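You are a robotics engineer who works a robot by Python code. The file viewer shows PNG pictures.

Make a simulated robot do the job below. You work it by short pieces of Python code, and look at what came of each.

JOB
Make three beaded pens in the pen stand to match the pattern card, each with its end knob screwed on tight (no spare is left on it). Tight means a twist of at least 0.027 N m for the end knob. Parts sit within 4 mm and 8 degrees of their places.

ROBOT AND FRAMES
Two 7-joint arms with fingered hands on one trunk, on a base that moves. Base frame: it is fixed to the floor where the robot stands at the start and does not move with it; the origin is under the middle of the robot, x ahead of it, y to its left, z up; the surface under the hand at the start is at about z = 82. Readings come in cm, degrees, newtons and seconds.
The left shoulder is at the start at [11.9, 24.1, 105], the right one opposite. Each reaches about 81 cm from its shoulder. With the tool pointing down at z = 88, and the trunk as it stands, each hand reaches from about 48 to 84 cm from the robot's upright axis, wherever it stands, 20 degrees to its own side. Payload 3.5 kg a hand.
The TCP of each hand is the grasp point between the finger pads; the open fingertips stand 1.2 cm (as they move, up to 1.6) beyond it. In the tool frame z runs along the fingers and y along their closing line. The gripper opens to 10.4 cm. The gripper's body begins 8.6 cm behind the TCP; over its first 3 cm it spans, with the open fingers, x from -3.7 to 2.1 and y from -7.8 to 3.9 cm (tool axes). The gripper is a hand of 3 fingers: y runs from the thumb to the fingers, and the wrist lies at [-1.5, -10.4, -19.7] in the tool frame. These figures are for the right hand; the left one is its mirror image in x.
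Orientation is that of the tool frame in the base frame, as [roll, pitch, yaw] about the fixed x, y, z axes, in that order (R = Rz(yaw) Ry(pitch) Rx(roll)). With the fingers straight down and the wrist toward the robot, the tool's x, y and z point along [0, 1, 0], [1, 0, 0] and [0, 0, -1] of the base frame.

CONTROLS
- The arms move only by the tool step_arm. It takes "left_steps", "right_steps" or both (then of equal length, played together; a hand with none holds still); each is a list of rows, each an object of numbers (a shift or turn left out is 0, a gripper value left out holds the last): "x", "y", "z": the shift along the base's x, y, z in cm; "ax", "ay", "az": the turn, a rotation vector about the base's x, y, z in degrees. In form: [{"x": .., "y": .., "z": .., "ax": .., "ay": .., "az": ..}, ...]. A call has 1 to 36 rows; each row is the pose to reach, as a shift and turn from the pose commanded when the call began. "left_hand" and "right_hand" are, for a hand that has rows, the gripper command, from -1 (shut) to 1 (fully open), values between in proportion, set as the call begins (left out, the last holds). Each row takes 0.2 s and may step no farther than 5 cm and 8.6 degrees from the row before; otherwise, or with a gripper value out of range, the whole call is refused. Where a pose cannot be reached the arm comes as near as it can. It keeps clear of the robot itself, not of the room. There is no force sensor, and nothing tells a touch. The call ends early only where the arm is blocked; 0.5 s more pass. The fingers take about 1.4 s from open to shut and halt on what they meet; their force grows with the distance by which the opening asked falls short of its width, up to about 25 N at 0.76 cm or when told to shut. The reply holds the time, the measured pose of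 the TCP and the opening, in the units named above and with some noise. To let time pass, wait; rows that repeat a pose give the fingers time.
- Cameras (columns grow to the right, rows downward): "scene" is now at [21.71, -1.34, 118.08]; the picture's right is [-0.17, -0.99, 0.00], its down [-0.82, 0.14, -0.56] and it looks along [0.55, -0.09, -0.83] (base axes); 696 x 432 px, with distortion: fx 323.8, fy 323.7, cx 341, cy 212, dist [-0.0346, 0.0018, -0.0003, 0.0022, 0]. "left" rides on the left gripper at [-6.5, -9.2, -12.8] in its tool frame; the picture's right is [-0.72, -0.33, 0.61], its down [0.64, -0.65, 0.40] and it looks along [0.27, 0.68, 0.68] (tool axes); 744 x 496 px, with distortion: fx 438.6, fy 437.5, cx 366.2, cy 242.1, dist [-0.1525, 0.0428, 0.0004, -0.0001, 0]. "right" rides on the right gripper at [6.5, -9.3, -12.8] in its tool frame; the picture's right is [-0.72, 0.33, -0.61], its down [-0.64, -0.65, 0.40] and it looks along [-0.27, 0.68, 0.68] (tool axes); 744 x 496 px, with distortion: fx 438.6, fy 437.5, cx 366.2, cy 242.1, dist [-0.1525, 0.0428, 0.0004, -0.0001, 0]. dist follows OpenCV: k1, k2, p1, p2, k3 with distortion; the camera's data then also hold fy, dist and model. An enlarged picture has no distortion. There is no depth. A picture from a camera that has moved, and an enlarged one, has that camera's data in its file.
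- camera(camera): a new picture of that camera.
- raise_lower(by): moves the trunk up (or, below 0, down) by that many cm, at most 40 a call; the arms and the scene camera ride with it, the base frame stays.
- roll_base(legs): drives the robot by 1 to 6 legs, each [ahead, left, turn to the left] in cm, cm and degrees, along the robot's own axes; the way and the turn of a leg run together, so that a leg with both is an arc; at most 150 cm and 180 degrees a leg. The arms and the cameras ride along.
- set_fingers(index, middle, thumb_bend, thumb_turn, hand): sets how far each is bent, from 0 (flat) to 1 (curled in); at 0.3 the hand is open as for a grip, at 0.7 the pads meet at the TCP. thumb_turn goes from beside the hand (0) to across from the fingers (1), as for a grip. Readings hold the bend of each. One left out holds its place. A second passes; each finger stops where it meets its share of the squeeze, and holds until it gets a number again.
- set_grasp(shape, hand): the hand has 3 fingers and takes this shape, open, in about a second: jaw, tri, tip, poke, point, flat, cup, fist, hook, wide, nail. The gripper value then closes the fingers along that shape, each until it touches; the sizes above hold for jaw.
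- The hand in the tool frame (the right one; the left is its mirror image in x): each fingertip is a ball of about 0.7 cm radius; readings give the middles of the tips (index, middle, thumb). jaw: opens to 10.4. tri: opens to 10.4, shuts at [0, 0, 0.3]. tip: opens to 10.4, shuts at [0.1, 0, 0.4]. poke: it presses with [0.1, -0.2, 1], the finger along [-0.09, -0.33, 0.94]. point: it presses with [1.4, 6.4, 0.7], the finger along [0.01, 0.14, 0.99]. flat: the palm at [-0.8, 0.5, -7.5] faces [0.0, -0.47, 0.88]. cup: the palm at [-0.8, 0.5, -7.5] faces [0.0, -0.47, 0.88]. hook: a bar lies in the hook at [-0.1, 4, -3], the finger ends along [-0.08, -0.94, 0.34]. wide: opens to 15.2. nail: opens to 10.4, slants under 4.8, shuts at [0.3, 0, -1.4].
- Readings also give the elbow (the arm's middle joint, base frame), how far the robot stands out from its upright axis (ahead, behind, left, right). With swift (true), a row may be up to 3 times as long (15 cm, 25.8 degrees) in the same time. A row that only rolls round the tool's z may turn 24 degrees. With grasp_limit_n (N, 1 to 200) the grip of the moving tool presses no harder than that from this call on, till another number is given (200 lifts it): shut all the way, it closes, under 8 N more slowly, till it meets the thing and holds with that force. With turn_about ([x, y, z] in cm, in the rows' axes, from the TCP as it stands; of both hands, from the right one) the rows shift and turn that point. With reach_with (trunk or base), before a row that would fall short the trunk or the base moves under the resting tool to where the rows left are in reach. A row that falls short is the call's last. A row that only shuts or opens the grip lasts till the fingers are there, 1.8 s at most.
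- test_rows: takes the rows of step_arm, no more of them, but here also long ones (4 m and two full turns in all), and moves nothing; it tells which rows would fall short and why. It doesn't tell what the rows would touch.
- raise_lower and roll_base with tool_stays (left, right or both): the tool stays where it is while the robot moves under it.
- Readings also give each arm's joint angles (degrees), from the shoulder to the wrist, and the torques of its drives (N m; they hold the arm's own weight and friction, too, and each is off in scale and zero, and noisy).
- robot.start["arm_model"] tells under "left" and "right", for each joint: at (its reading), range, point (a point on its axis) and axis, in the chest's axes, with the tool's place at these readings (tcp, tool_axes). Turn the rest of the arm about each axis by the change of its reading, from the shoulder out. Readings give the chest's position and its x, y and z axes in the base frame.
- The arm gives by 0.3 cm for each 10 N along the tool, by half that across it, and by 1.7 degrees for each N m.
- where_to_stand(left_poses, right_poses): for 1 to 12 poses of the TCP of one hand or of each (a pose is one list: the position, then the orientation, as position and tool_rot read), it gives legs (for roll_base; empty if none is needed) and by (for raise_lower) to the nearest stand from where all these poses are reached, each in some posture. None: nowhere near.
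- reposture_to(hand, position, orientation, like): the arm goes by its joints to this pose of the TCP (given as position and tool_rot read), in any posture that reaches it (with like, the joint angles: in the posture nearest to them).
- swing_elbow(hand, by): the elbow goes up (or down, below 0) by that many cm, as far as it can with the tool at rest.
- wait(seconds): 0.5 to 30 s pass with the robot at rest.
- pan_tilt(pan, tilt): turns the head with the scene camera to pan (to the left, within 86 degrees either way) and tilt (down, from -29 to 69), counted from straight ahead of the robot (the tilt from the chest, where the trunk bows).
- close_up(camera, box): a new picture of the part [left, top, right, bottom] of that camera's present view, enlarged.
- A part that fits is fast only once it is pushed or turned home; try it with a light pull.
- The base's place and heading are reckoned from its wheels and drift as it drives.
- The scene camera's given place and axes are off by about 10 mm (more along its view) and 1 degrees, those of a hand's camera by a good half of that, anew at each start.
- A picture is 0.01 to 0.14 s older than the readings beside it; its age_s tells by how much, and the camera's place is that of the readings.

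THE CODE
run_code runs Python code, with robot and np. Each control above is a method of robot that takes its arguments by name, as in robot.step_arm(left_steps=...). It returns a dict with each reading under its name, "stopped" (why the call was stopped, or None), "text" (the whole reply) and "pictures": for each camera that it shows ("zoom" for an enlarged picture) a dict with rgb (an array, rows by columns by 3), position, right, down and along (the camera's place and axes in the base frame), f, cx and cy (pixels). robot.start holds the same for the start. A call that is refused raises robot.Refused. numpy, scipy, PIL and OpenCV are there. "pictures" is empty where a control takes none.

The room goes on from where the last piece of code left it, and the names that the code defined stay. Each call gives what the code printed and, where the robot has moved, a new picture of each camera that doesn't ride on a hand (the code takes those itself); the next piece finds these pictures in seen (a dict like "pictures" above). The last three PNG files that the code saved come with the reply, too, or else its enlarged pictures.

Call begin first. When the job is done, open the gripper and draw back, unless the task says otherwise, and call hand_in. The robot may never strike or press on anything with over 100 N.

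Request:
begin()

```text
The code runs in /workdir/runs/start0.
clock: 0.0
left_position: [46.15, 20.94, 107.48]
left_tool_rot: [180.0, 0.0, 90.0]
left_finger_gap: 10.37
left_shape: jaw
left_bend: [0.3, 0.3, 0.3, 0.97]
left_fingertips: [[-0.64, 5.83, 0.21], [1.03, 5.91, 0.44], [-0.03, -5.84, 0.24]]
left_joint angles: [116.0, 47.9, -50.4, 123.9, 84.7, -115.2, 68.5]
left_joint torques: [6.34, -0.7, 2.64, -1.53, -0.39, 0.1, -0.05]
left_elbow: [33.02, 44.92, 110.42]
right_position: [48.49, -27.82, 111.88]
right_tool_rot: [180.0, 0.0, 90.0]
right_finger_gap: 10.38
right_shape: jaw
right_bend: [0.3, 0.3, 0.3, 0.97]
right_fingertips: [[0.58, 5.87, 0.26], [-1.13, 5.89, 0.48], [-0.01, -6.0, 0.2]]
right_joint angles: [119.4, 53.9, -48.4, 111.1, 84.3, -115.2, 50.8]
right_joint torques: [8.47, -0.67, 4.62, -1.43, -0.3, 0.54, 0.06]
right_elbow: [30.57, -47.07, 111.28]
trunk travel left (down, up): [-15.0, 60.4]
robot x, y, heading: [0.19, -0.08, 0.0]
stands out: [56.1, 24.0, 52.3, 54.8]
chest position: [10.01, 0.02, 105.7]
chest axes: [[0.9606, 0.0, -0.2779], [0.0, 1.0, 0.0], [0.2779, 0.0, 0.9606]]
head pan, tilt: [-9.7, 56.1]
at 0 s; pictures: scene
```

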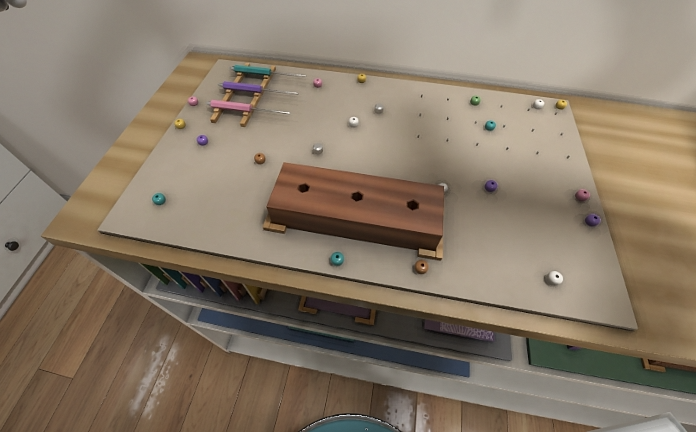

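```python
print(robot.start.keys())
print(robot.start['text'] if 'text' in robot.start else '')
print({k:v for k,v in robot.start['pictures']['scene'].items() if k!='rgb'})
print(robot.start['arm_model'])
from PIL import Image
def save(p,name):
    Image.fromarray(p['rgb']).save(name)
r=robot.close_up(camera='scene',box=[170,40,370,165]); save(r['pictures']['zoom'],'a.png'); print({k:v for k,v in r['pictures']['zoom'].items() if k!='rgb'}, r['pictures']['zoom']['rgb'].shape)
r=robot.close_up(camera='scene',box=[400,70,620,210]); save(r['pictures']['zoom'],'b.png')
r=robot.close_up(camera='scene',box=[250,145,470,285]); save(r['pictures']['zoom'],'c.png')
```

```text
dict_keys(['stopped', 'text', 'clock', 'left_position', 'left_tool_rot', 'left_finger_gap', 'left_shape', 'left_bend', 'left_fingertips', 'left_joint angles', 'left_joint torques', 'left_elbow', 'right_position', 'right_tool_rot', 'right_finger_gap', 'right_shape', 'right_bend', 'right_fingertips', 'right_joint angles', 'right_joint torques', 'right_elbow', 'trunk travel left (down, up)', 'robot x, y, heading', 'stands out', 'chest position', 'chest axes', 'head pan, tilt', 'pictures', 'arm_model'])
clock: 0.0
left_position: [46.15, 20.94, 107.48]
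left_tool_rot: [180.0, 0.0, 90.0]
left_finger_gap: 10.37
left_shape: jaw
left_bend: [0.3, 0.3, 0.3, 0.97]
left_fingertips: [[-0.64, 5.83, 0.21], [1.03, 5.91, 0.44], [-0.03, -5.84, 0.24]]
left_joint angles: [116.0, 47.9, -50.4, 123.9, 84.7, -115.2, 68.5]
left_joint torques: [6.34, -0.7, 2.64, -1.53, -0.39, 0.1, -0.05]
left_elbow: [33.02, 44.92, 110.42]
right_position: [48.49, -27.82, 111.88]
right_tool_rot: [180.0, 0.0, 90.0]
right_finger_gap: 10.38
right_shape: jaw
right_bend: [0.3, 0.3, 0.3, 0.97]
right_fingertips: [[0.58, 5.87, 0.26], [-1.13, 5.89, 0.48], [-0.01, -6.0, 0.2]]
right_joint angles: [119.4, 53.9, -48.4, 111.1, 84.3, -115.2, 50.8]
right_joint torques: [8.47, -0.67, 4.62, -1.43, -0.3, 0.54, 0.06]
right_elbow: [30.57, -47.07, 111.28]
trunk travel left (down, up): [-15.0, 60.4]
robot x, y, heading: [0.19, -0.08, 0.0]
stands out: [56.1, 24.0, 52.3, 54.8]
chest position: [10.01, 0.02, 105.7]
chest axes: [[0.9606, 0.0, -0.2779], [0.0, 1.0, 0.0], [0.2779, 0.0, 0.9606]]
head pan, tilt: [-9.7, 56.1]
{'position': array([ 21.71,  -1.34, 118.08]), 'right': array([-0.1679, -0.9858,  0.    ]), 'down': array([-0.8178,  0.1393, -0.5584]), 'along': array([ 0.5504, -0.0937, -0.8296]), 'f': 323.8, 'cx': 341.0, 'cy': 212.0, 'fy': 323.7, 'dist': array([-0.0346,  0.0018, -0.0003,  0.0022,  0.    ]), 'model': 'radial', 'age_s': 0.033}
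{'left': {'at': [115.98, 47.88, -50.37, 123.85, 84.71, -115.17, 68.51], 'range': [[-66.0, 170.0], [-23.0, 147.0], [-147.0, 147.0], [2.0, 144.0], [-164.0, 164.0], [-115.0, 115.0], [-172.0, 172.0]], 'point': [[2.0, 17.35, 0.0], [2.0, 24.05, 0.0], [7.46, 30.76, 2.66], [20.86, 44.94, 11.23], [21.41, 38.38, 17.88], [18.73, 22.43, 27.73], [23.14, 22.43, 24.43]], 'axis': [[0.0, -1.0, 0.0], [-0.4381, 0.0, 0.8989], [-0.6029, -0.7417, -0.2938], [0.7626, -0.4278, -0.4852], [0.1414, 0.8422, -0.5203], [-0.5582, -0.3663, -0.7445], [-0.8001, 0.0, 0.5998]], 'slides': [False, False, False, False, False, False, False], 'tcp': [34.25, 20.92, 11.69], 'tool_axes': [[0.0, 1.0, 0.0], [0.9606, 0.0, 0.278], [0.278, 0.0, -0.9606]]}, 'right': {'at': [119.39, 53.88, -48.43, 111.09, 84.26, -115.17, 50.84], 'range': [[-66.0, 170.0], [-23.0, 147.0], [-147.0, 147.0], [2.0, 144.0], [-164.0, 164.0], [-115.0, 115.0], [-172.0, 172.0]], 'point': [[2.0, -17.35, 0.0], [2.0, -24.05, 0.0], [6.65, -31.36, 2.62], [18.07, -47.15, 11.24], [19.67, -42.6, 19.26], [19.72, -29.31, 32.74], [24.12, -29.31, 29.44]], 'axis': [[0.0, -1.0, 0.0], [0.4908, 0.0, -0.8713], [0.5136, -0.8078, 0.2893], [-0.8342, -0.3912, 0.3887], [0.0025, 0.7021, 0.7121], [0.4652, -0.6311, 0.6207], [0.8001, -0.0001, -0.5999]], 'slides': [False, False, False, False, False, False, False], 'tcp': [35.24, -27.8, 16.7], 'tool_axes': [[-0.0001, 1.0, -0.0004], [0.9606, 0.0002, 0.278], [0.278, -0.0003, -0.9606]]}}
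{'position': array([ 21.71,  -1.34, 118.08]), 'right': array([-0.1679, -0.9858,  0.    ]), 'down': array([-0.8178,  0.1393, -0.5584]), 'along': array([ 0.5504, -0.0937, -0.8296]), 'f': 1091.7, 'cx': 594.3, 'cy': 592.5, 'age_s': 0.033} (434, 696, 3)
at 0 s; pictures: a.png, b.png, c.png
```

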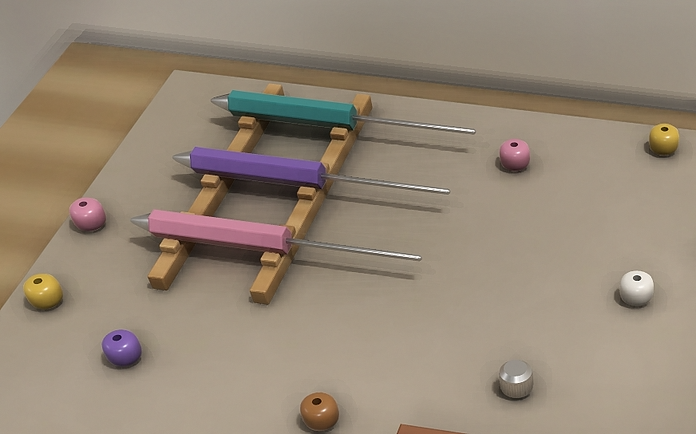

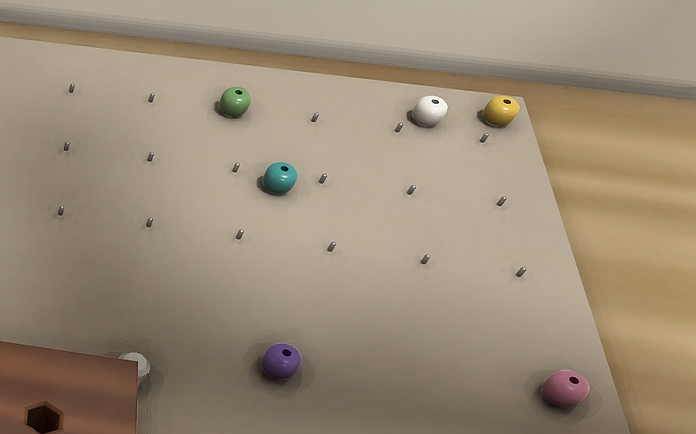

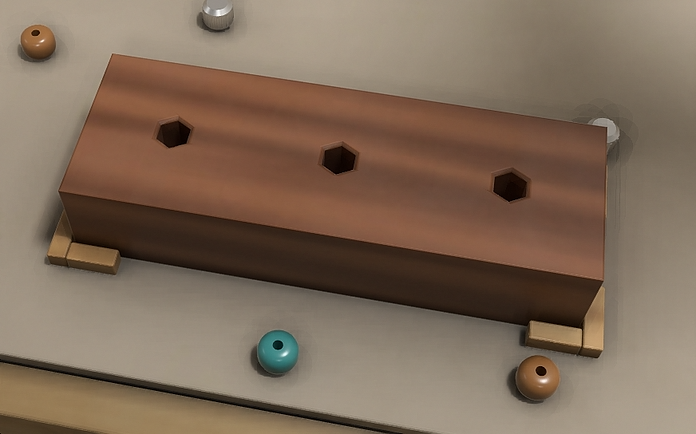

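```python
for i,(p,t) in enumerate([(0,25),(-45,40),(45,40)]):
    r=robot.pan_tilt(pan=p,tilt=t)
    r=robot.camera(camera='scene')
    save(r['pictures']['scene'],f'{"abc"[i]}.png')
```

```text
at 5 s; pictures: scene, a.png, b.png, c.png
```

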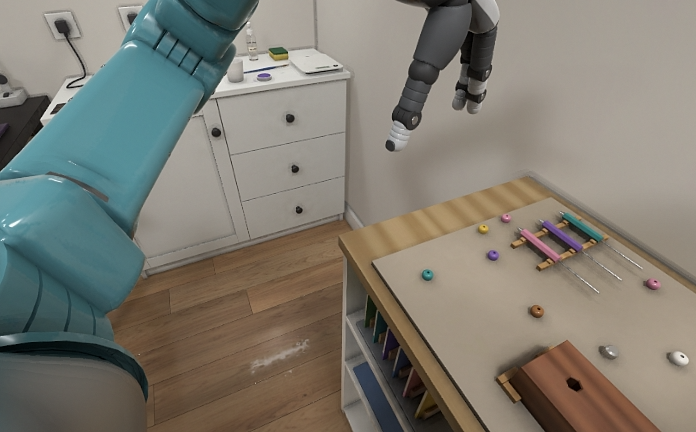

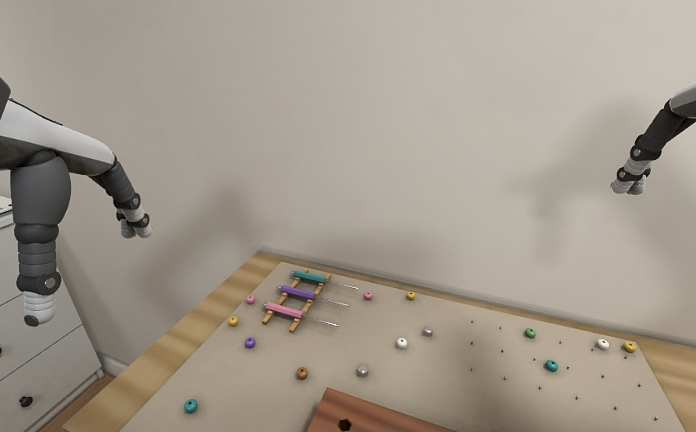

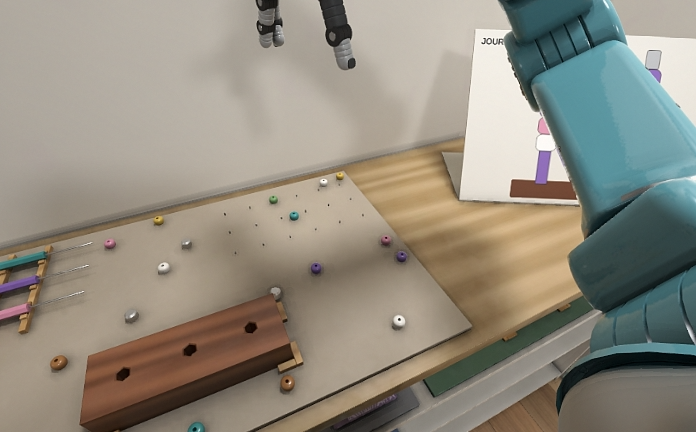

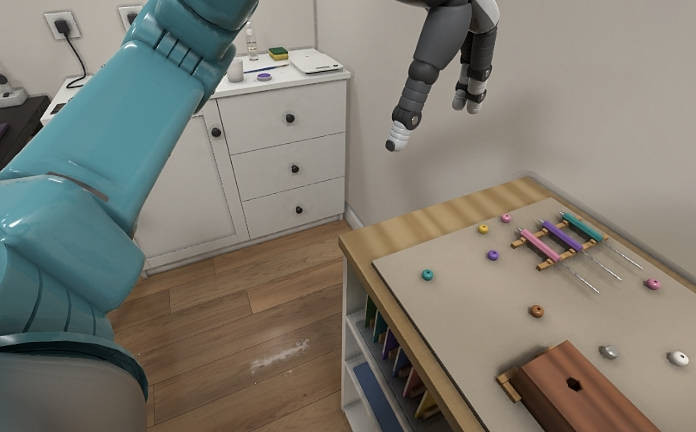

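```python
r=robot.camera(camera='left'); save(r['pictures']['left'],'a.png'); print({k:v for k,v in r['pictures']['left'].items() if k!='rgb'})
r=robot.camera(camera='right'); save(r['pictures']['right'],'b.png'); print({k:v for k,v in r['pictures']['right'].items() if k!='rgb'})
r=robot.pan_tilt(pan=-60,tilt=30)
r=robot.swing_elbow(hand='right',by=15)
print(r['text'])
```

```text
{'position': array([ 36.91,  14.53, 120.27]), 'right': array([-0.3261, -0.7194, -0.6132]), 'down': array([-0.6524,  0.6408, -0.4049]), 'along': array([ 0.6842,  0.268 , -0.6783]), 'f': 438.6, 'cx': 366.2, 'cy': 242.1, 'fy': 437.5, 'dist': array([-1.525e-01,  4.280e-02,  4.000e-04, -1.000e-04,  0.000e+00]), 'model': 'radial', 'age_s': 0.036}
{'position': array([ 39.26, -21.34, 124.76]), 'right': array([ 0.3267, -0.719 ,  0.6135]), 'down': array([-0.6525, -0.6412, -0.4039]), 'along': array([ 0.6838, -0.2684, -0.6785]), 'f': 438.6, 'cx': 366.2, 'cy': 242.1, 'fy': 437.5, 'dist': array([-1.525e-01,  4.280e-02,  4.000e-04, -1.000e-04,  0.000e+00]), 'model': 'radial', 'age_s': 0.03}
clock: 8.9
left_position: [46.15, 20.95, 107.5]
left_tool_rot: [180.0, 0.0, 90.0]
left_finger_gap: 10.37
left_shape: jaw
left_bend: [0.3, 0.3, 0.3, 0.97]
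left_fingertips: [[-0.64, 5.83, 0.21], [1.03, 5.91, 0.44], [-0.03, -5.84, 0.24]]
left_joint angles: [115.7, 47.9, -50.3, 123.9, 84.6, -115.1, 68.5]
left_joint torques: [5.7, -0.16, 2.18, -1.54, -0.39, 0.13, -0.07]
left_elbow: [33.14, 44.86, 110.66]
right_position: [48.48, -27.83, 111.9]
right_tool_rot: [-179.9, 0.0, 90.0]
right_finger_gap: 10.38
right_shape: jaw
right_bend: [0.3, 0.3, 0.3, 0.97]
right_fingertips: [[0.58, 5.87, 0.26], [-1.13, 5.89, 0.48], [-0.01, -6.0, 0.2]]
right_joint angles: [167.9, 59.2, -110.8, 111.1, 102.0, -86.4, 49.3]
right_joint torques: [6.49, -4.76, 5.33, -2.98, -0.27, 0.65, 0.0]
right_elbow: [21.29, -48.48, 120.53]
right hand out of reach, approached as far as the arm can: row 1
trunk travel left (down, up): [-15.0, 60.4]
robot x, y, heading: [0.19, -0.08, 0.0]
stands out: [56.1, 24.0, 52.3, 55.7]
chest position: [9.95, 0.02, 105.76]
chest axes: [[0.9609, 0.0, -0.2767], [0.0, 1.0, -0.0001], [0.2767, 0.0001, 0.9609]]
head pan, tilt: [-60.0, 29.9]
at 9 s; pictures: scene, a.png, b.png
```

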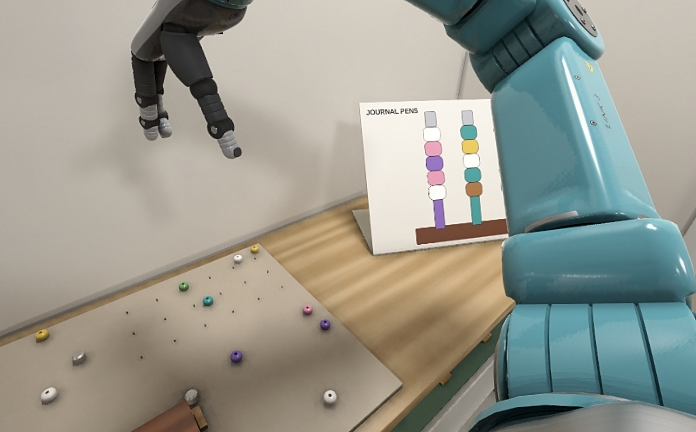

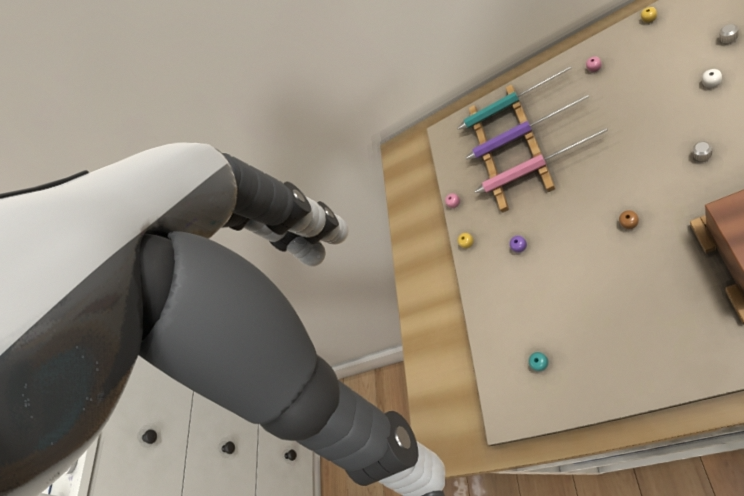

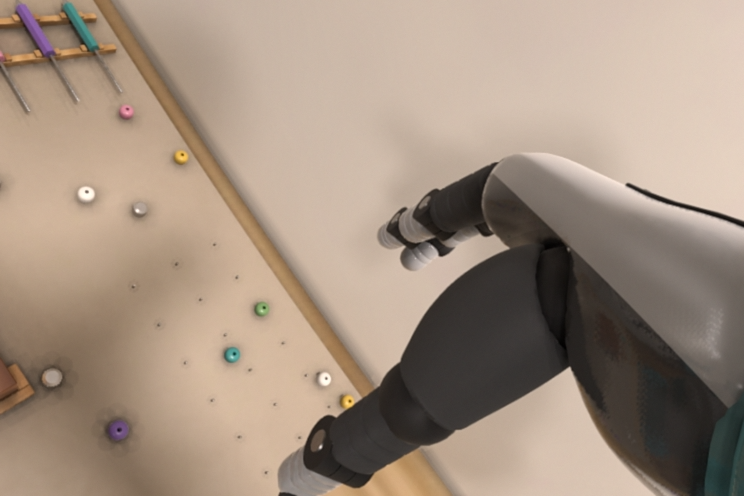

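```python
r=robot.swing_elbow(hand='right',by=-22)
print(r['right_elbow'], r['right_joint angles'], r['stopped'])
r=robot.camera(camera='scene'); save(r['pictures']['scene'],'a.png')
```

```text
[30.42, -46.95, 111.41] [119.8, 54.2, -49.1, 111.1, 84.5, -114.7, 50.9] None
at 11 s; pictures: scene, a.png
```

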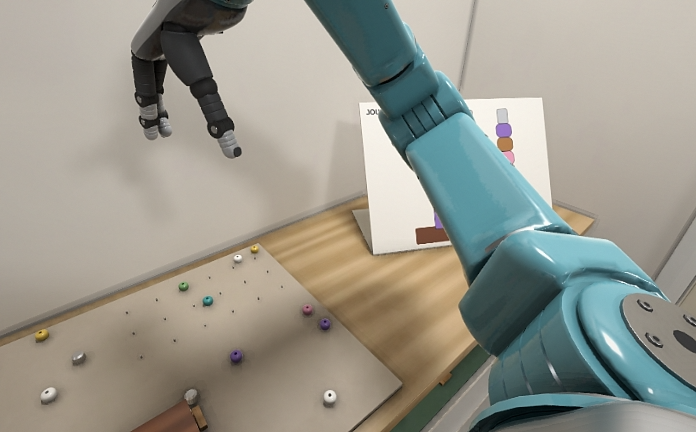

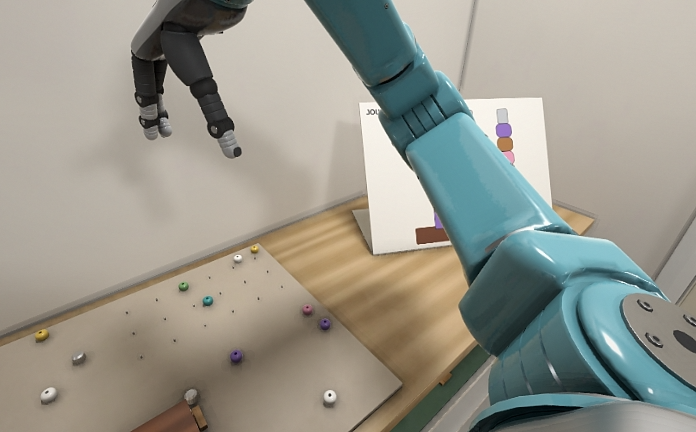

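```python
import cv2
from scipy.spatial.transform import Rotation as Rot
np.set_printoptions(precision=2,suppress=True,linewidth=160)
def ray(p,u,v):
    f=p['f']; fy=p.get('fy',f)
    if 'dist' in p and p['dist'] is not None:
        K=np.array([[f,0,p['cx']],[0,fy,p['cy']],[0,0,1.]])
        x,y=cv2.undistortPointsIter(np.array([[[u,v]]],float),K,np.array(p['dist'],float),None,None,(3,50,1e-9))[0,0]
    else:
        x,y=(u-p['cx'])/f,(v-p['cy'])/fy
    d=np.array(p['right'])*x+np.array(p['down'])*y+np.array(p['along'])
    return np.array(p['position'],float),d/np.linalg.norm(d)
def onz(p,u,v,z):
    o,d=ray(p,u,v); return o+d*(z-o[2])/d[2]
def proj(p,P):
    P=np.atleast_2d(np.array(P,float))-p['position']
    c=np.stack([P@p['right'],P@p['down'],P@p['along']],1)
    f=p['f']; fy=p.get('fy',f)
    K=np.array([[f,0,p['cx']],[0,fy,p['cy']],[0,0,1.]])
    d=np.array(p['dist'],float) if 'dist' in p else np.zeros(5)
    uv=cv2.projectPoints(c,np.zeros(3),np.zeros(3),K,d)[0][:,0]
    return uv[0] if len(uv)==1 else uv
def tri(rays):
    A=np.zeros((3,3));b=np.zeros(3)
    for o,d in rays:
        M=np.eye(3)-np.outer(d,d);A+=M;b+=M@o
    P=np.linalg.solve(A,b)
    return P,[np.linalg.norm(np.cross(P-o,d)) for o,d in rays]
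s0=robot.start['pictures']['scene']
for n,uv in dict(mat_nl=(100,233),mat_nr=(637,329),mat_fr=(568,97),mat_fl=(220,60),tab_nl=(43,235),tab_fl=(190,52),tab_nr=(696,368)).items():
    print(n,onz(s0,*uv,82))
beads=dict(pink1=(318,83),pink2=(193,101),pink3=(583,196),yel1=(362,78),yel2=(180,124),yel3=(562,104),pur1=(202,140),pur2=(491,186),pur3=(593,220),wh1=(353,121),wh2=(539,104),wh3=(555,278),teal1=(159,199),teal2=(490,125),teal3=(337,259),br1=(260,158),br2=(421,267),green=(475,101),k1=(317,149),k2=(379,109),k3=(443,187))
for n,uv in beads.items(): print(n,onz(s0,*uv,82.8))
for uv in [(304,188),(357,197),(413,205)]: print(onz(s0,*uv,87))
for uv in [(207,104),(251,109),(290,114)]: print(onz(s0,*uv,84.5))
p=seen['scene']
print(onz(p,373,254,81.5),onz(p,505,240,81.5))
```

```text
mat_nl [47.69 26.46 82.  ]
mat_nr [ 24.76 -35.    82.  ]
mat_fr [ 63.47 -49.99  82.  ]
mat_fl [85.94 12.38 82.  ]
tab_nl [48.66 34.22 82.  ]
tab_fl [90.23 18.74 82.  ]
tab_nr [ 19.93 -38.71  82.  ]
pink1 [73.55 -5.93 82.8 ]
pink2 [72.35 16.16 82.8 ]
pink3 [ 42.13 -38.67  82.8 ]
yel1 [ 73.69 -14.08  82.8 ]
yel2 [66.63 17.74 82.8 ]
yel3 [ 60.91 -46.74  82.8 ]
pur1 [62.14 13.84 82.8 ]
pur2 [ 45.92 -26.69  82.8 ]
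pur3 [ 38.31 -37.7   82.8 ]
wh1 [ 62.36 -10.23  82.8 ]
wh2 [ 61.52 -42.69  82.8 ]
wh3 [ 31.75 -28.38  82.8 ]
teal1 [51.42 18.91 82.8 ]
teal2 [ 57.8  -31.91  82.8 ]
teal3 [38.51 -3.71 82.8 ]
br1 [56.68  4.93 82.8 ]
br2 [ 35.81 -13.31  82.8 ]
green [ 64.   -31.95  82.8 ]
k1 [57.07 -3.67 82.8 ]
k2 [ 64.59 -15.1   82.8 ]
k3 [ 46.86 -19.98  82.8 ]
[46.57 -0.99 87.  ]
[44.14 -7.1  87.  ]
[ 41.89 -13.35  87.  ]
[68.68 12.94 84.5 ]
[66.07  5.79 84.5 ]
[63.73 -0.31 84.5 ]
[ 40.05 -58.72  81.5 ] [ 16.85 -77.8   81.5 ]
at 11 s; pictures: none, as the robot has not moved
```

```python
import time
r=robot.pan_tilt(pan=86,tilt=69); r=robot.camera(camera='scene'); save(r['pictures']['scene'],'a.png')
r=robot.pan_tilt(pan=-86,tilt=60); r=robot.camera(camera='scene'); save(r['pictures']['scene'],'b.png')
r=robot.pan_tilt(pan=0,tilt=69); r=robot.camera(camera='scene'); save(r['pictures']['scene'],'c.png')
```

```text
at 19 s; pictures: scene, a.png, b.png, c.png
```

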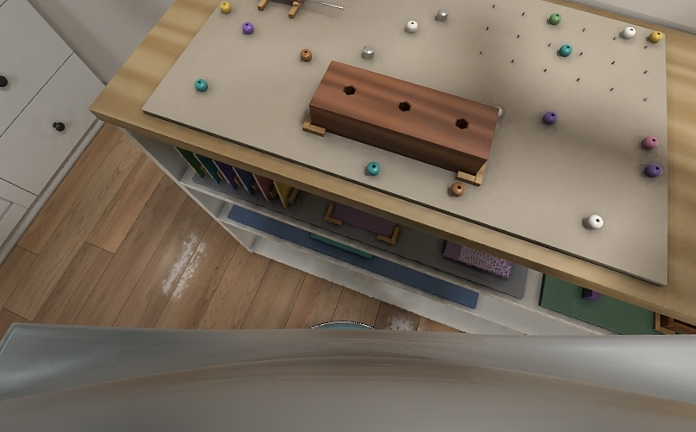

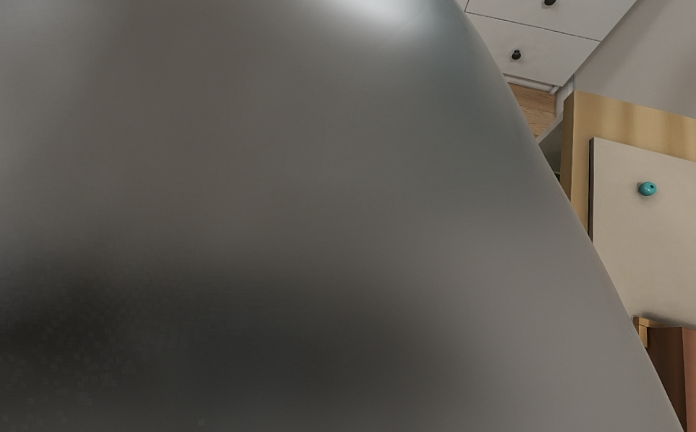

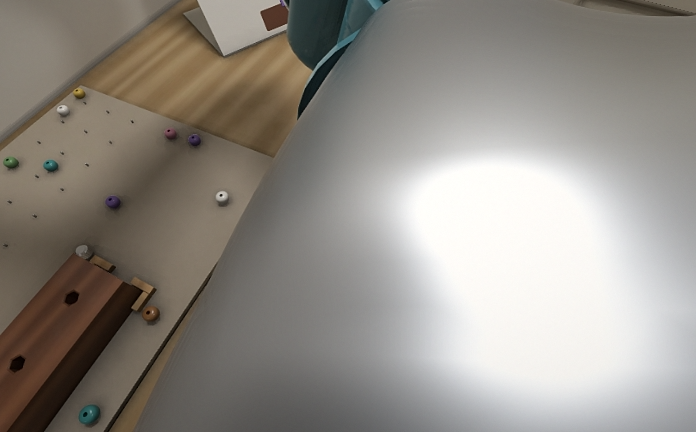

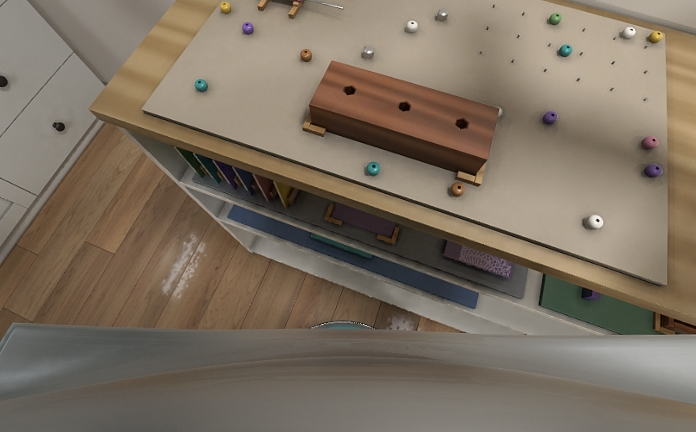

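```python
AM=robot.start['arm_model']
from scipy.optimize import least_squares
def fk(h,q,full=False):
    m=AM[h]; R=np.eye(3); t=np.zeros(3); pts=[]
    for i in range(7):
        a=np.array(m['axis'][i]);a=a/np.linalg.norm(a);p=np.array(m['point'][i])
        pts.append(R@p+t)
        Ri=Rot.from_rotvec(a*np.radians(q[i]-m['at'][i])).as_matrix()
        t=R@(p-Ri@p)+t; R=R@Ri
    P=R@np.array(m['tcp'])+t; T=R@np.array(m['tool_axes']).T
    return (P,T,np.array(pts)) if full else (P,T)
def chest(r): return np.array(r['chest position']),np.array(r['chest axes']).T
def ik(h,P,T,ch,q0=None,marg=3):
    c,C=ch; Pl=C.T@(np.array(P)-c); Tl=C.T@T
    rg=np.array(AM[h]['range']); lo=rg[:,0]+marg; hi=rg[:,1]-marg
    q0=np.clip(np.array(AM[h]['at'] if q0 is None else q0,float),lo+.1,hi-.1)
    def f(q):
        p,t=fk(h,q); return np.r_[p-Pl,30*Rot.from_matrix(t@Tl.T).as_rotvec(),0.001*(q-q0)]
    s=least_squares(f,q0,bounds=(lo,hi),max_nfev=40)
    return s.x,np.linalg.norm(s.fun[:6])
def Rz(a): return Rot.from_euler('z',a,degrees=True).as_matrix()
def Rx(a): return Rot.from_euler('x',a,degrees=True).as_matrix()
def Ry(a): return Rot.from_euler('y',a,degrees=True).as_matrix()
D0=np.array([[0,1,0],[1,0,0],[0,0,-1.]]).T
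ch0=chest(robot.start)
t0=time.time()
for z in (83,98):
  for yaw in (-30,0,30,60,90):
    print('z',z,'yaw',yaw)
    for y in (15,0,-15,-30):
        print('  y',y,' '.join('%d:%s'%(x,'ok' if ik('right',[x,y,z],Rz(yaw)@D0,ch0)[1]<0.1 else '--') for x in (38,44,50,56,62,68,74,80)))
print(time.time()-t0)
```

```text
z 83 yaw -30
  y 15 38:-- 44:-- 50:-- 56:-- 62:-- 68:-- 74:-- 80:--
  y 0 38:ok 44:ok 50:ok 56:ok 62:ok 68:ok 74:-- 80:--
  y -15 38:-- 44:ok 50:ok 56:ok 62:ok 68:ok 74:ok 80:--
  y -30 38:-- 44:-- 50:ok 56:ok 62:ok 68:ok 74:ok 80:ok
z 83 yaw 0
  y 15 38:ok 44:ok 50:ok 56:ok 62:ok 68:-- 74:-- 80:--
  y 0 38:ok 44:ok 50:ok 56:ok 62:ok 68:ok 74:ok 80:--
  y -15 38:-- 44:-- 50:ok 56:ok 62:ok 68:ok 74:ok 80:ok
  y -30 38:-- 44:-- 50:ok 56:ok 62:ok 68:ok 74:ok 80:ok
z 83 yaw 30
  y 15 38:ok 44:ok 50:ok 56:ok 62:ok 68:-- 74:-- 80:--
  y 0 38:ok 44:ok 50:ok 56:ok 62:ok 68:ok 74:ok 80:--
  y -15 38:-- 44:-- 50:ok 56:ok 62:ok 68:ok 74:ok 80:--
  y -30 38:-- 44:ok 50:ok 56:ok 62:ok 68:ok 74:ok 80:--
z 83 yaw 60
  y 15 38:ok 44:ok 50:ok 56:ok 62:ok 68:-- 74:-- 80:--
  y 0 38:ok 44:ok 50:ok 56:ok 62:ok 68:ok 74:-- 80:--
  y -15 38:-- 44:ok 50:ok 56:ok 62:ok 68:ok 74:ok 80:--
  y -30 38:ok 44:ok 50:ok 56:ok 62:ok 68:ok 74:-- 80:--
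z 83 yaw 90
  y 15 38:ok 44:ok 50:ok 56:ok 62:-- 68:-- 74:-- 80:--
  y 0 38:ok 44:ok 50:ok 56:ok 62:ok 68:-- 74:-- 80:--
  y -15 38:ok 44:ok 50:ok 56:ok 62:ok 68:ok 74:-- 80:--
  y -30 38:ok 44:ok 50:ok 56:ok 62:ok 68:-- 74:-- 80:--
z 98 yaw -30
  y 15 38:-- 44:-- 50:-- 56:-- 62:-- 68:-- 74:-- 80:--
  y 0 38:ok 44:ok 50:ok 56:ok 62:ok 68:ok 74:-- 80:--
  y -15 38:-- 44:ok 50:ok 56:ok 62:ok 68:ok 74:ok 80:--
  y -30 38:-- 44:ok 50:ok 56:ok 62:ok 68:ok 74:ok 80:--
z 98 yaw 0
  y 15 38:ok 44:ok 50:ok 56:ok 62:-- 68:-- 74:-- 80:--
  y 0 38:ok 44:ok 50:ok 56:ok 62:ok 68:ok 74:ok 80:--
  y -15 38:-- 44:ok 50:ok 56:ok 62:ok 68:ok 74:ok 80:--
  y -30 38:-- 44:ok 50:ok 56:ok 62:ok 68:ok 74:ok 80:--
z 98 yaw 30
  y 15 38:ok 44:ok 50:ok 56:ok 62:ok 68:-- 74:-- 80:--
  y 0 38:ok 44:ok 50:ok 56:ok 62:ok 68:ok 74:ok 80:--
  y -15 38:-- 44:ok 50:ok 56:ok 62:ok 68:ok 74:ok 80:--
  y -30 38:ok 44:ok 50:ok 56:ok 62:ok 68:ok 74:ok 80:--
z 98 yaw 60
  y 15 38:ok 44:ok 50:ok 56:ok 62:ok 68:-- 74:-- 80:--
  y 0 38:ok 44:ok 50:ok 56:ok 62:ok 68:ok 74:-- 80:--
  y -15 38:ok 44:ok 50:ok 56:ok 62:ok 68:ok 74:-- 80:--
  y -30 38:ok 44:ok 50:ok 56:ok 62:ok 68:ok 74:-- 80:--
z 98 yaw 90
  y 15 38:ok 44:ok 50:ok 56:ok 62:-- 68:-- 74:-- 80:--
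  y 0 38:ok 44:ok 50:ok 56:ok 62:ok 68:-- 74:-- 80:--
  y -15 38:ok 44:ok 50:ok 56:ok 62:ok 68:-- 74:-- 80:--
  y -30 38:ok 44:ok 50:ok 56:ok 62:ok 68:-- 74:-- 80:--
25.446192026138306
at 19 s; pictures: none, as the robot has not moved
```

```python
r=robot.roll_base(legs=[[0,0,-20.4],[-3,8.7,0]])
print(r['text'])
r=robot.pan_tilt(pan=-48,tilt=25)
r=robot.camera(camera='right'); save(r['pictures']['right'],'b.png')
```

```text
clock: 21.2
left_position: [50.86, 12.6, 107.28]
left_tool_rot: [179.9, 0.0, 69.6]
left_finger_gap: 10.37
left_shape: jaw
left_bend: [0.3, 0.3, 0.3, 0.97]
left_fingertips: [[-0.64, 5.83, 0.21], [1.03, 5.91, 0.44], [-0.03, -5.84, 0.24]]
left_joint angles: [115.9, 47.9, -50.4, 123.9, 84.7, -115.1, 68.5]
left_joint torques: [6.1, -0.74, 2.2, -1.61, -0.35, 0.05, -0.03]
left_elbow: [46.97, 39.44, 110.59]
right_position: [36.02, -34.0, 111.85]
right_tool_rot: [180.0, 0.0, 69.5]
right_finger_gap: 10.38
right_shape: jaw
right_bend: [0.3, 0.3, 0.3, 0.97]
right_fingertips: [[0.58, 5.87, 0.26], [-1.13, 5.89, 0.48], [-0.01, -6.0, 0.2]]
right_joint angles: [119.9, 54.2, -49.2, 111.1, 84.6, -114.7, 50.9]
right_joint torques: [8.29, -0.53, 4.45, -1.31, -0.28, 0.65, 0.05]
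right_elbow: [12.28, -45.81, 111.45]
trunk travel left (down, up): [-15.0, 60.4]
robot x, y, heading: [0.44, 8.94, -20.5]
stands out: [56.1, 24.0, 52.3, 54.9]
chest position: [9.66, 5.6, 105.63]
chest axes: [[0.8998, -0.3363, -0.2779], [0.3501, 0.9367, 0.0003], [0.2602, -0.0976, 0.9606]]
head pan, tilt: [-0.1, 68.7]
at 23 s; pictures: scene, b.png
```

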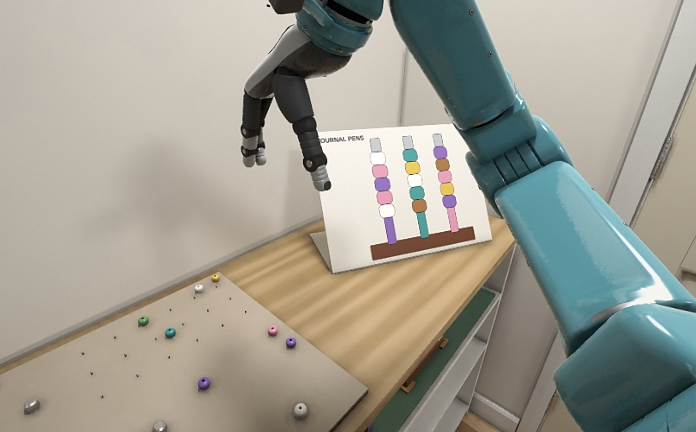

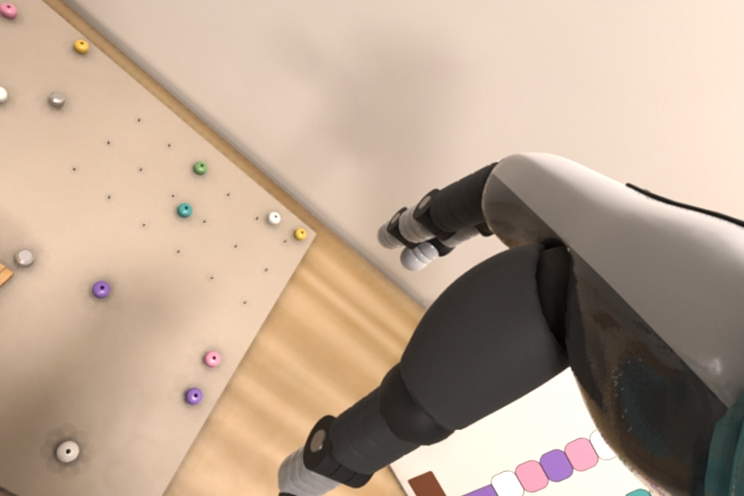

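```python
r=robot.close_up(camera='scene',box=[290,115,530,275]); save(r['pictures']['zoom'],'a.png')
r=robot.pan_tilt(pan=0,tilt=45)
r=robot.camera(camera='scene'); print({k:v for k,v in r['pictures']['scene'].items() if k!='rgb'})
```

```text
{'position': array([ 21.87,   1.05, 119.75]), 'right': array([-0.35, -0.94,  0.  ]), 'down': array([-0.66,  0.25, -0.71]), 'along': array([ 0.66, -0.25, -0.71]), 'f': 323.8, 'cx': 341.0, 'cy': 212.0, 'fy': 323.7, 'dist': array([-0.03,  0.  , -0.  ,  0.  ,  0.  ]), 'model': 'radial', 'age_s': 0.02}
at 24 s; pictures: scene, a.png
```

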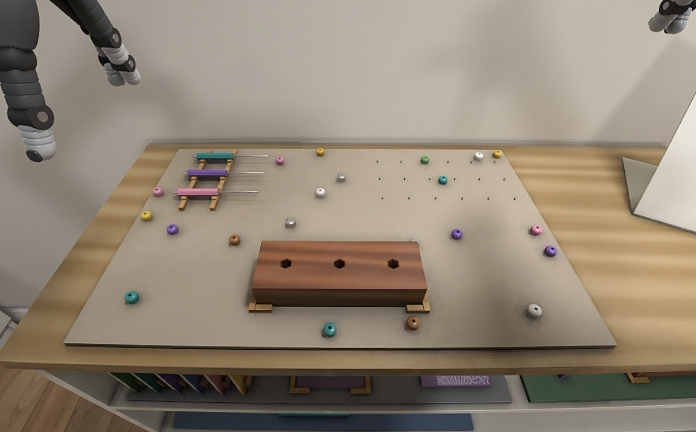

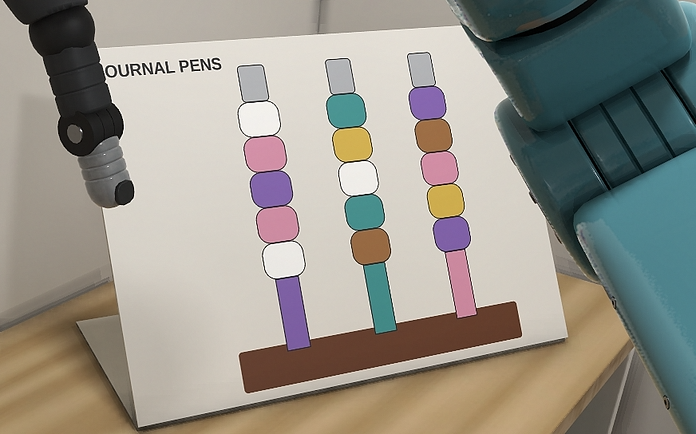

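```python
WR=Rz(-20.5); WO=np.array([0.44,8.94,0])
def toW(P): return WR.T@(np.array(P,float)-WO)
def toB(P): return WR@np.array(P,float)+WO
S={}
def upd(r):
    for k,v in r.items():
        if k not in('pictures','text'): S[k]=v
    return r
upd(robot.wait(seconds=0.5))
def pose(h,r=None):
    r=r or S
    return toW(r[h+'_position']), WR.T@Rot.from_euler('xyz',r[h+'_tool_rot'],degrees=True).as_matrix()
def chW(r=None):
    r=r or S
    c,C=chest(r); return toW(c),WR.T@C
def rawpic(r,key,cam):
    p=dict(r['pictures'][key]); p['position']=toW(p['position'])
    for k in('right','down','along'): p[k]=WR.T@np.array(p[k])
    p['cam']=cam
    return p
CAL={c:np.zeros(6) for c in('scene','left','right')}   # rotvec (rad) and shift (cm) in the camera's own axes
def corr(p,cal=None):
    cal=CAL[p['cam']] if cal is None else cal
    raw=p.get('raw',p)
    M=np.stack([raw['right'],raw['down'],raw['along']],1)
    U,_,Vt=np.linalg.svd(M);M=U@Vt
    q=dict(p); q['raw']={k:raw[k] for k in('position','right','down','along')}
    q['position']=raw['position']+M@cal[3:]
    M2=M@Rot.from_rotvec(cal[:3]).as_matrix()
    q['right'],q['down'],q['along']=M2.T
    return q
LAST={}
def pic(cam):
    r=upd(robot.camera(camera=cam)); p=corr(rawpic(r,cam,cam)); LAST[cam]=p; return p
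def zoombox(cam,box):
    r=upd(robot.close_up(camera=cam,box=[float(b) for b in box])); return corr(rawpic(r,'zoom',cam))
def look(cam,P,mag=6,p=None):
    p=p or pic(cam)
    H,W=p['rgb'].shape[:2]; u,v=proj(p,P); w,h=W/mag,H/mag
    l=np.clip(u-w/2,0,W-w); t=np.clip(v-h/2,0,H-h)
    return zoombox(cam,[round(l),round(t),round(l+w),round(t+h)])
def mkrows(h,way,step=2.5,astep=6):
    P0,T0=pose(h); rows=[]; Pp,Tp=P0,T0
    for P,T in way:
        P=np.array(Pp if P is None else P,float); T=Tp if T is None else T
        rv=Rot.from_matrix(T@Tp.T).as_rotvec()
        n=max(1,int(np.ceil(max(np.linalg.norm(P-Pp)/step,np.degrees(np.linalg.norm(rv))/astep)-1e-6)))
        for i in range(1,n+1):
            Pi=Pp+(P-Pp)*i/n; Ti=Rot.from_rotvec(rv*i/n).as_matrix()@Tp
            d=WR@(Pi-P0); a=WR@Rot.from_matrix(Ti@T0.T).as_rotvec(degrees=True)
            rows.append(dict(x=float(d[0]),y=float(d[1]),z=float(d[2]),ax=float(a[0]),ay=float(a[1]),az=float(a[2])))
        Pp,Tp=P,T
    return rows,Pp,Tp
def extra(r):
    keys=set(S.keys())
    return [l for l in r['text'].split('\n') if l.split(':')[0] not in keys and not l.startswith('at ')]
def path(h,way,step=2.5,astep=6,grip=None,quiet=False,**kw):
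    rows,P,T=mkrows(h,way,step,astep)
    assert len(rows)<=36,len(rows)
    a={h+'_steps':rows}
    if grip is not None: a[h+'_hand']=float(grip)
    r=upd(robot.step_arm(**a,**kw))
    Pm,Tm=pose(h); e=np.linalg.norm(Pm-P); ea=np.degrees(Rot.from_matrix(Tm@T.T).magnitude())
    if r['stopped'] or e>0.3 or ea>1.5 or not quiet:
        print(h,'at',Pm,'err %.2f cm %.2f deg'%(e,ea),'gap',S[h+'_finger_gap'],r['stopped'] or '',extra(r) or '')
    return r
def go(h,P=None,T=None,**kw): return path(h,[(P,T)],**kw)
def test(h,way):
    rows,_,_=mkrows(h,way,8,20)
    r=robot.test_rows(**{h+'_steps':rows}); return r['text']
def Dn(yaw): return Rz(yaw)@D0
print(pose('left'),pose('right'),chW())
print(test('right',[([52,-15,100],Dn(30))]))
go('right',[52,-15,100],Dn(30))
p=pic('right'); save(p,'a.png')
print(S['right_joint angles'],S['chest position'])
```

```text
(array([ 45.97,  21.11, 107.2 ]), array([[-0.,  1.,  0.],
       [ 1.,  0.,  0.],
       [-0.,  0., -1.]])) (array([ 48.27, -27.77, 111.86]), array([[ 0.,  1.,  0.],
       [ 1., -0., -0.],
       [ 0.,  0., -1.]])) (array([  9.66,   0.17, 105.54]), array([[ 0.96, -0.  ,  0.28],
       [ 0.  ,  1.  ,  0.  ],
       [-0.28,  0.  ,  0.96]]))
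every row is in reach
right fingertips at the last pose, as now bent (base frame): [[49.5, -21.7, 99.7], [49.9, -23.4, 99.6], [38.1, -24.2, 99.8]]
right at [ 51.88 -14.94  99.89] err 0.18 cm 0.22 deg gap 10.38  
[106.6, 47.2, -61.1, 117.1, 80.4, -87.5, 38.3] [9.57, 5.57, 105.79]
at 27 s; pictures: scene, a.png
```

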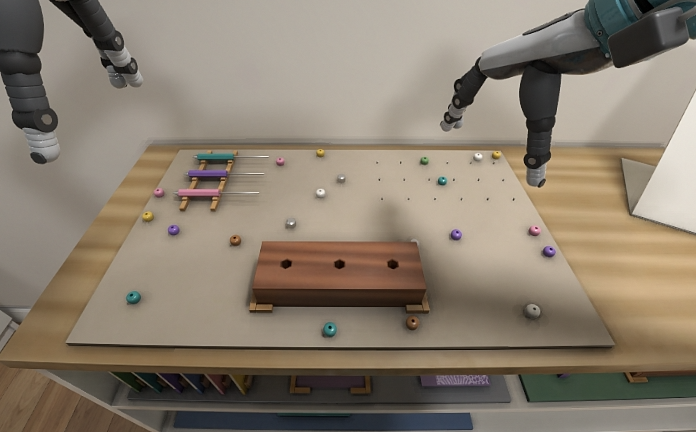

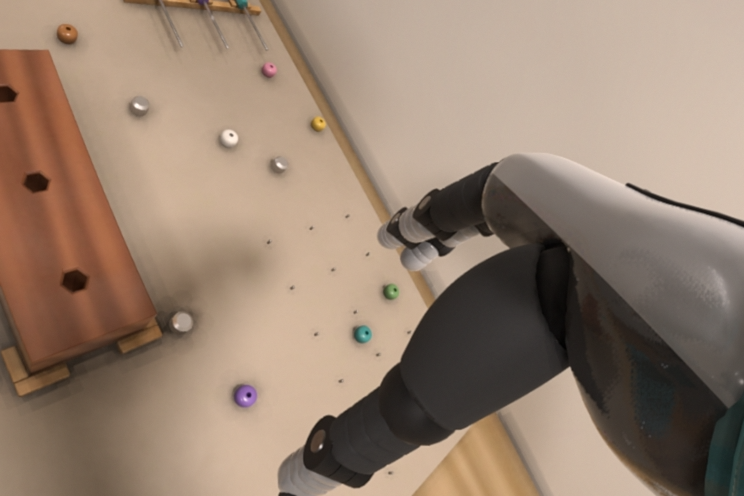

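```python
ps=pic('scene')
uvs=dict(pink1=(280,161),pink2=(159,192),pink3=(534,231),yel1=(320,153),yel2=(147,216),yel3=(497,155),pur1=(173,230),pur2=(456,235),pur3=(549,251),wh1=(321,193),wh2=(478,157),wh3=(532,311),teal1=(133,298),teal2=(442,181),teal3=(329,329),br1=(235,240),br2=(412,323),green=(424,161),k1=(291,224),k2=(341,179),k3=(414,245))
B={n:onz(ps,*uv,82.8) for n,uv in uvs.items()}
for n in B: print(n,B[n])
pr=pic('right')
def mont(ps,name,cols=2,sc=1.0):
    ims=[(p['rgb'] if isinstance(p,dict) else p) for p in ps]
    ims=[cv2.resize(np.ascontiguousarray(i),None,fx=sc,fy=sc,interpolation=cv2.INTER_AREA if sc<1 else cv2.INTER_CUBIC) if sc!=1 else i for i in ims]
    H=max(i.shape[0] for i in ims);W=max(i.shape[1] for i in ims); rows=(len(ims)+cols-1)//cols
    M=np.zeros((rows*H,cols*W,3),np.uint8)
    for k,i in enumerate(ims): M[k//cols*H:k//cols*H+i.shape[0],k%cols*W:k%cols*W+i.shape[1]]=i
    Image.fromarray(M).save(name)
t0=time.time()
zs=[look('right',B['pur2'],p=pr),look('right',B['k3'],p=pr),look('right',onz(pr,75,280,87),p=pr),look('scene',B['pur2'],p=ps)]
print(time.time()-t0,S['clock'])
mont(zs,'a.png')
for z in zs: print(z['f'],z['cx'],z['cy'],z['rgb'].shape)
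```

```text
pink1 [73.84 11.86 82.8 ]
pink2 [64.88 32.09 82.8 ]
pink3 [ 55.66 -29.79  82.8 ]
yel1 [76.49  4.23 82.8 ]
yel2 [58.98 31.73 82.8 ]
yel3 [ 75.85 -30.94  82.8 ]
pur1 [55.93 26.26 82.8 ]
pur2 [ 54.9  -17.42  82.8 ]
pur3 [ 51.74 -30.38  82.8 ]
wh1 [64.52  3.52 82.8 ]
wh2 [ 75.15 -26.91  82.8 ]
wh3 [ 42.23 -23.88  82.8 ]
teal1 [44.03 27.28 82.8 ]
teal2 [ 67.74 -18.13  82.8 ]
teal3 [40.04  1.54 82.8 ]
br1 [53.93 16.02 82.8 ]
br2 [40.78 -8.52 82.8 ]
green [ 73.79 -15.99  82.8 ]
k1 [57.22  7.92 82.8 ]
k2 [68.32  0.06 82.8 ]
k3 [ 52.96 -10.7   82.8 ]
5.94097900390625 26.9
2346.5 984.5 -657.0 (500, 744, 3)
2386.5 1361.9 -251.8 (500, 744, 3)
2145.7 1913.5 44.8 (500, 744, 3)
1920.3 -337.8 79.2 (434, 696, 3)
at 27 s; pictures: a.png
```

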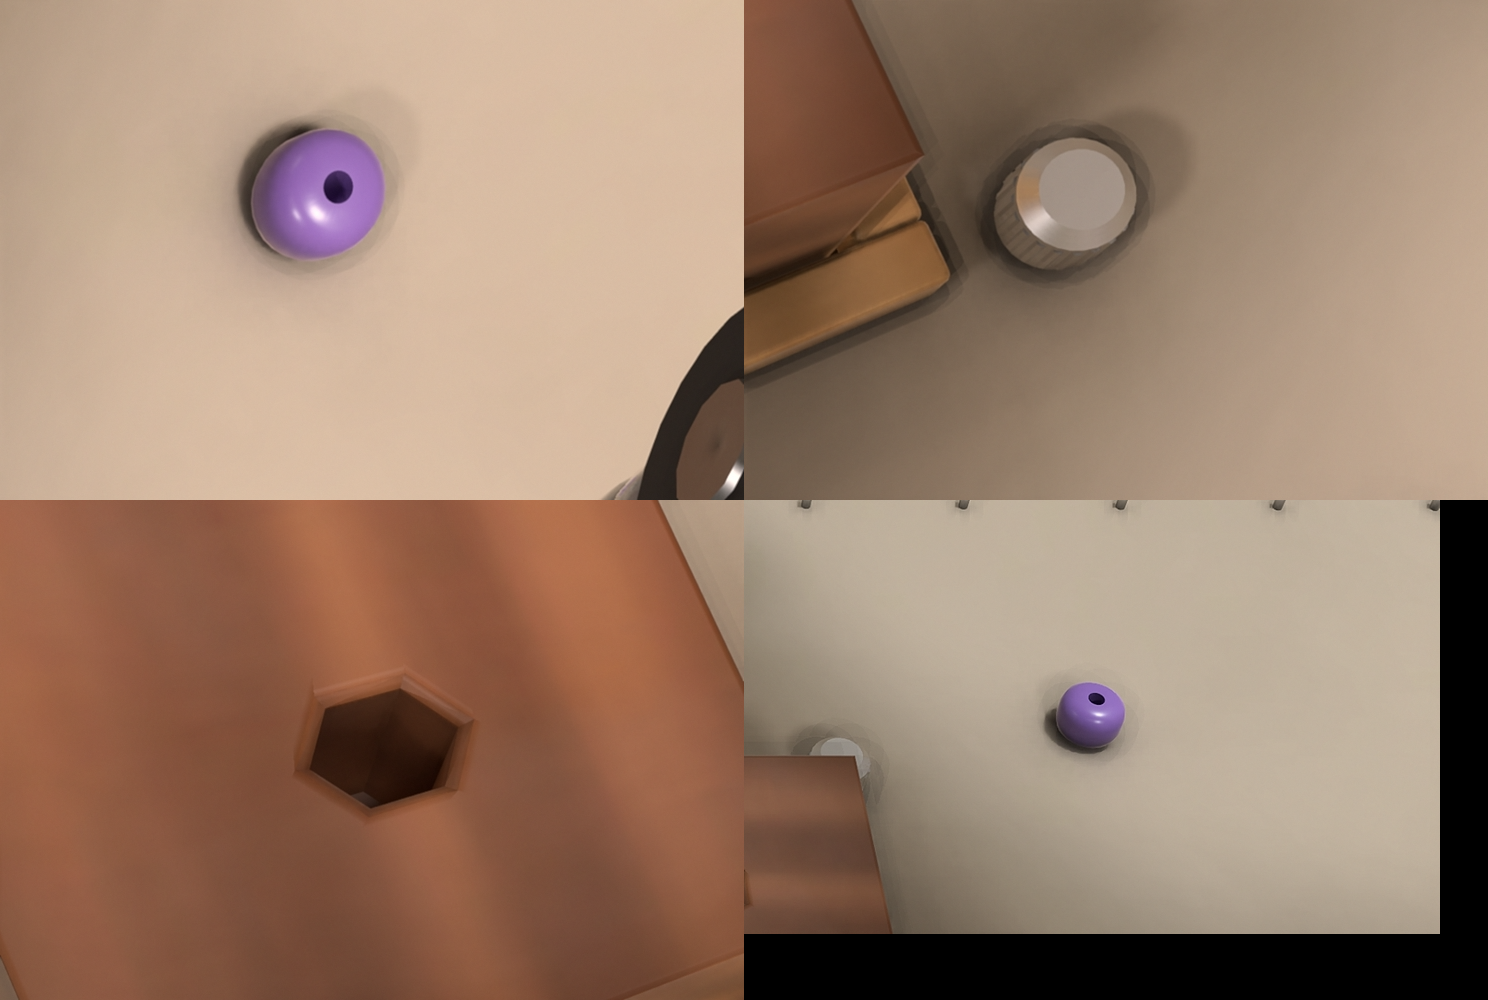

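```python
def findhole(z,P,srch=1.3,dia=0.37):
    d=(np.array(P)-z['position'])@z['along']; s=z['f']/d
    u0,v0=proj(z,P); g=z['rgb'].astype(np.float32).max(2); g=cv2.GaussianBlur(g,(0,0),0.8)
    k=int(dia*s*1.45)|1
    cl=cv2.morphologyEx(g,cv2.MORPH_CLOSE,cv2.getStructuringElement(cv2.MORPH_ELLIPSE,(k,k)))
    bh=(cl-g)/(cl+10)
    sm=cv2.GaussianBlur(bh,(0,0),dia*s*0.15)
    yy,xx=np.mgrid[:g.shape[0],:g.shape[1]]
    sm[(xx-u0)**2+(yy-v0)**2>(srch*s)**2]=0
    best=None
    for it in range(5):
        v,u=np.unravel_index(sm.argmax(),sm.shape); pk=sm[v,u]
        if pk<0.2: break
        m=(bh>min(0.5*pk,0.3)).astype(np.uint8); n,lab=cv2.connectedComponents(m); 
        mm=(lab==lab[v,u]).astype(np.uint8)
        sm[cv2.dilate(mm,np.ones((k,k),np.uint8))>0]=0
        if lab[v,u]==0: continue
        c=max(cv2.findContours(mm,cv2.RETR_EXTERNAL,cv2.CHAIN_APPROX_NONE)[0],key=len)
        if len(c)<12: continue
        (cu,cv),(a,b),ang=cv2.fitEllipse(c); fill=cv2.contourArea(c)/(np.pi*a*b/4)
        D=(max(a,b)+1)/s
        if 0.75*dia<D<1.45*dia and 0.93<fill<1.07 and min(a,b)/max(a,b)>0.35:
            return np.array([cu,cv]),D,min(a,b)/max(a,b)
    return None
def crop(z,uv,n=80,mark=True):
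    im=cv2.copyMakeBorder(z['rgb'],n,n,n,n,cv2.BORDER_CONSTANT); u,v=int(round(uv[0])),int(round(uv[1]))
    u=int(np.clip(u,0,z['rgb'].shape[1]-1));v=int(np.clip(v,0,z['rgb'].shape[0]-1))
    c=im[v:v+2*n,u:u+2*n].copy()
    if mark: cv2.drawMarker(c,(n,n),(0,255,0),cv2.MARKER_CROSS,7,1)
    return c
HB={n:onz(ps,*uvs[n],82.8)+[0,0,0.6] for n in uvs if n[0]!='k'}
OBS=[]; crops=[]
def visible(p,P):
    if (P-p['position'])@p['along']<5: return False
    u,v=proj(p,P); H,W=p['rgb'].shape[:2]
    o,d=ray(p,u,v)
    if np.linalg.norm(np.cross(P-o,d))>0.5: return False
    if not(25<u<W-25 and 25<v<H-25): return False
    if p['cam']=='scene': return True
    if p['cam']=='left': u=W-u
    return not ((u>360 and v>140) or (u>255 and v>400))
def gather(cam,maxd=45,names=None):
    p=pic(cam); k=0
    for n in (names or HB):
        P=HB[n]
        if visible(p,P) and np.linalg.norm(P-p['position'])<maxd:
            z=look(cam,P,p=p); f=findhole(z,P)
            if f is None: continue
            zz={a:b for a,b in z.items() if a!='rgb'}
            OBS.append((n,zz,f[0],f[1])); crops.append(crop(z,f[0],60)); k+=1
    print(cam,k,'holes')
gather('right')
for P,T in [([55,-8,94],Dn(0)),([55,-14,93],Dn(-25)),([56,-16,94],Dn(70)),([52,-3,96],Dn(90))]:
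    go('right',P,T,step=3,astep=7); upd(robot.wait(seconds=0.5)); gather('right')
mont(crops,'a.png',cols=10)
print(np.array([o[3] for o in OBS]))
```

```text
right 0 holes
right at [55.02 -8.06 94.03] err 0.07 cm 0.52 deg gap 10.38  
right 0 holes
right at [ 55.28 -14.    93.01] err 0.28 cm 0.42 deg gap 10.38  
right 3 holes
right at [ 55.77 -15.99  94.04] err 0.23 cm 0.22 deg gap 10.38  
right 1 holes
right at [52.23 -3.19 95.81] err 0.35 cm 0.14 deg gap 10.38  
right 2 holes
[0.43 0.42 0.43 0.51 0.45 0.4 ]
at 37 s; pictures: scene, a.png
```

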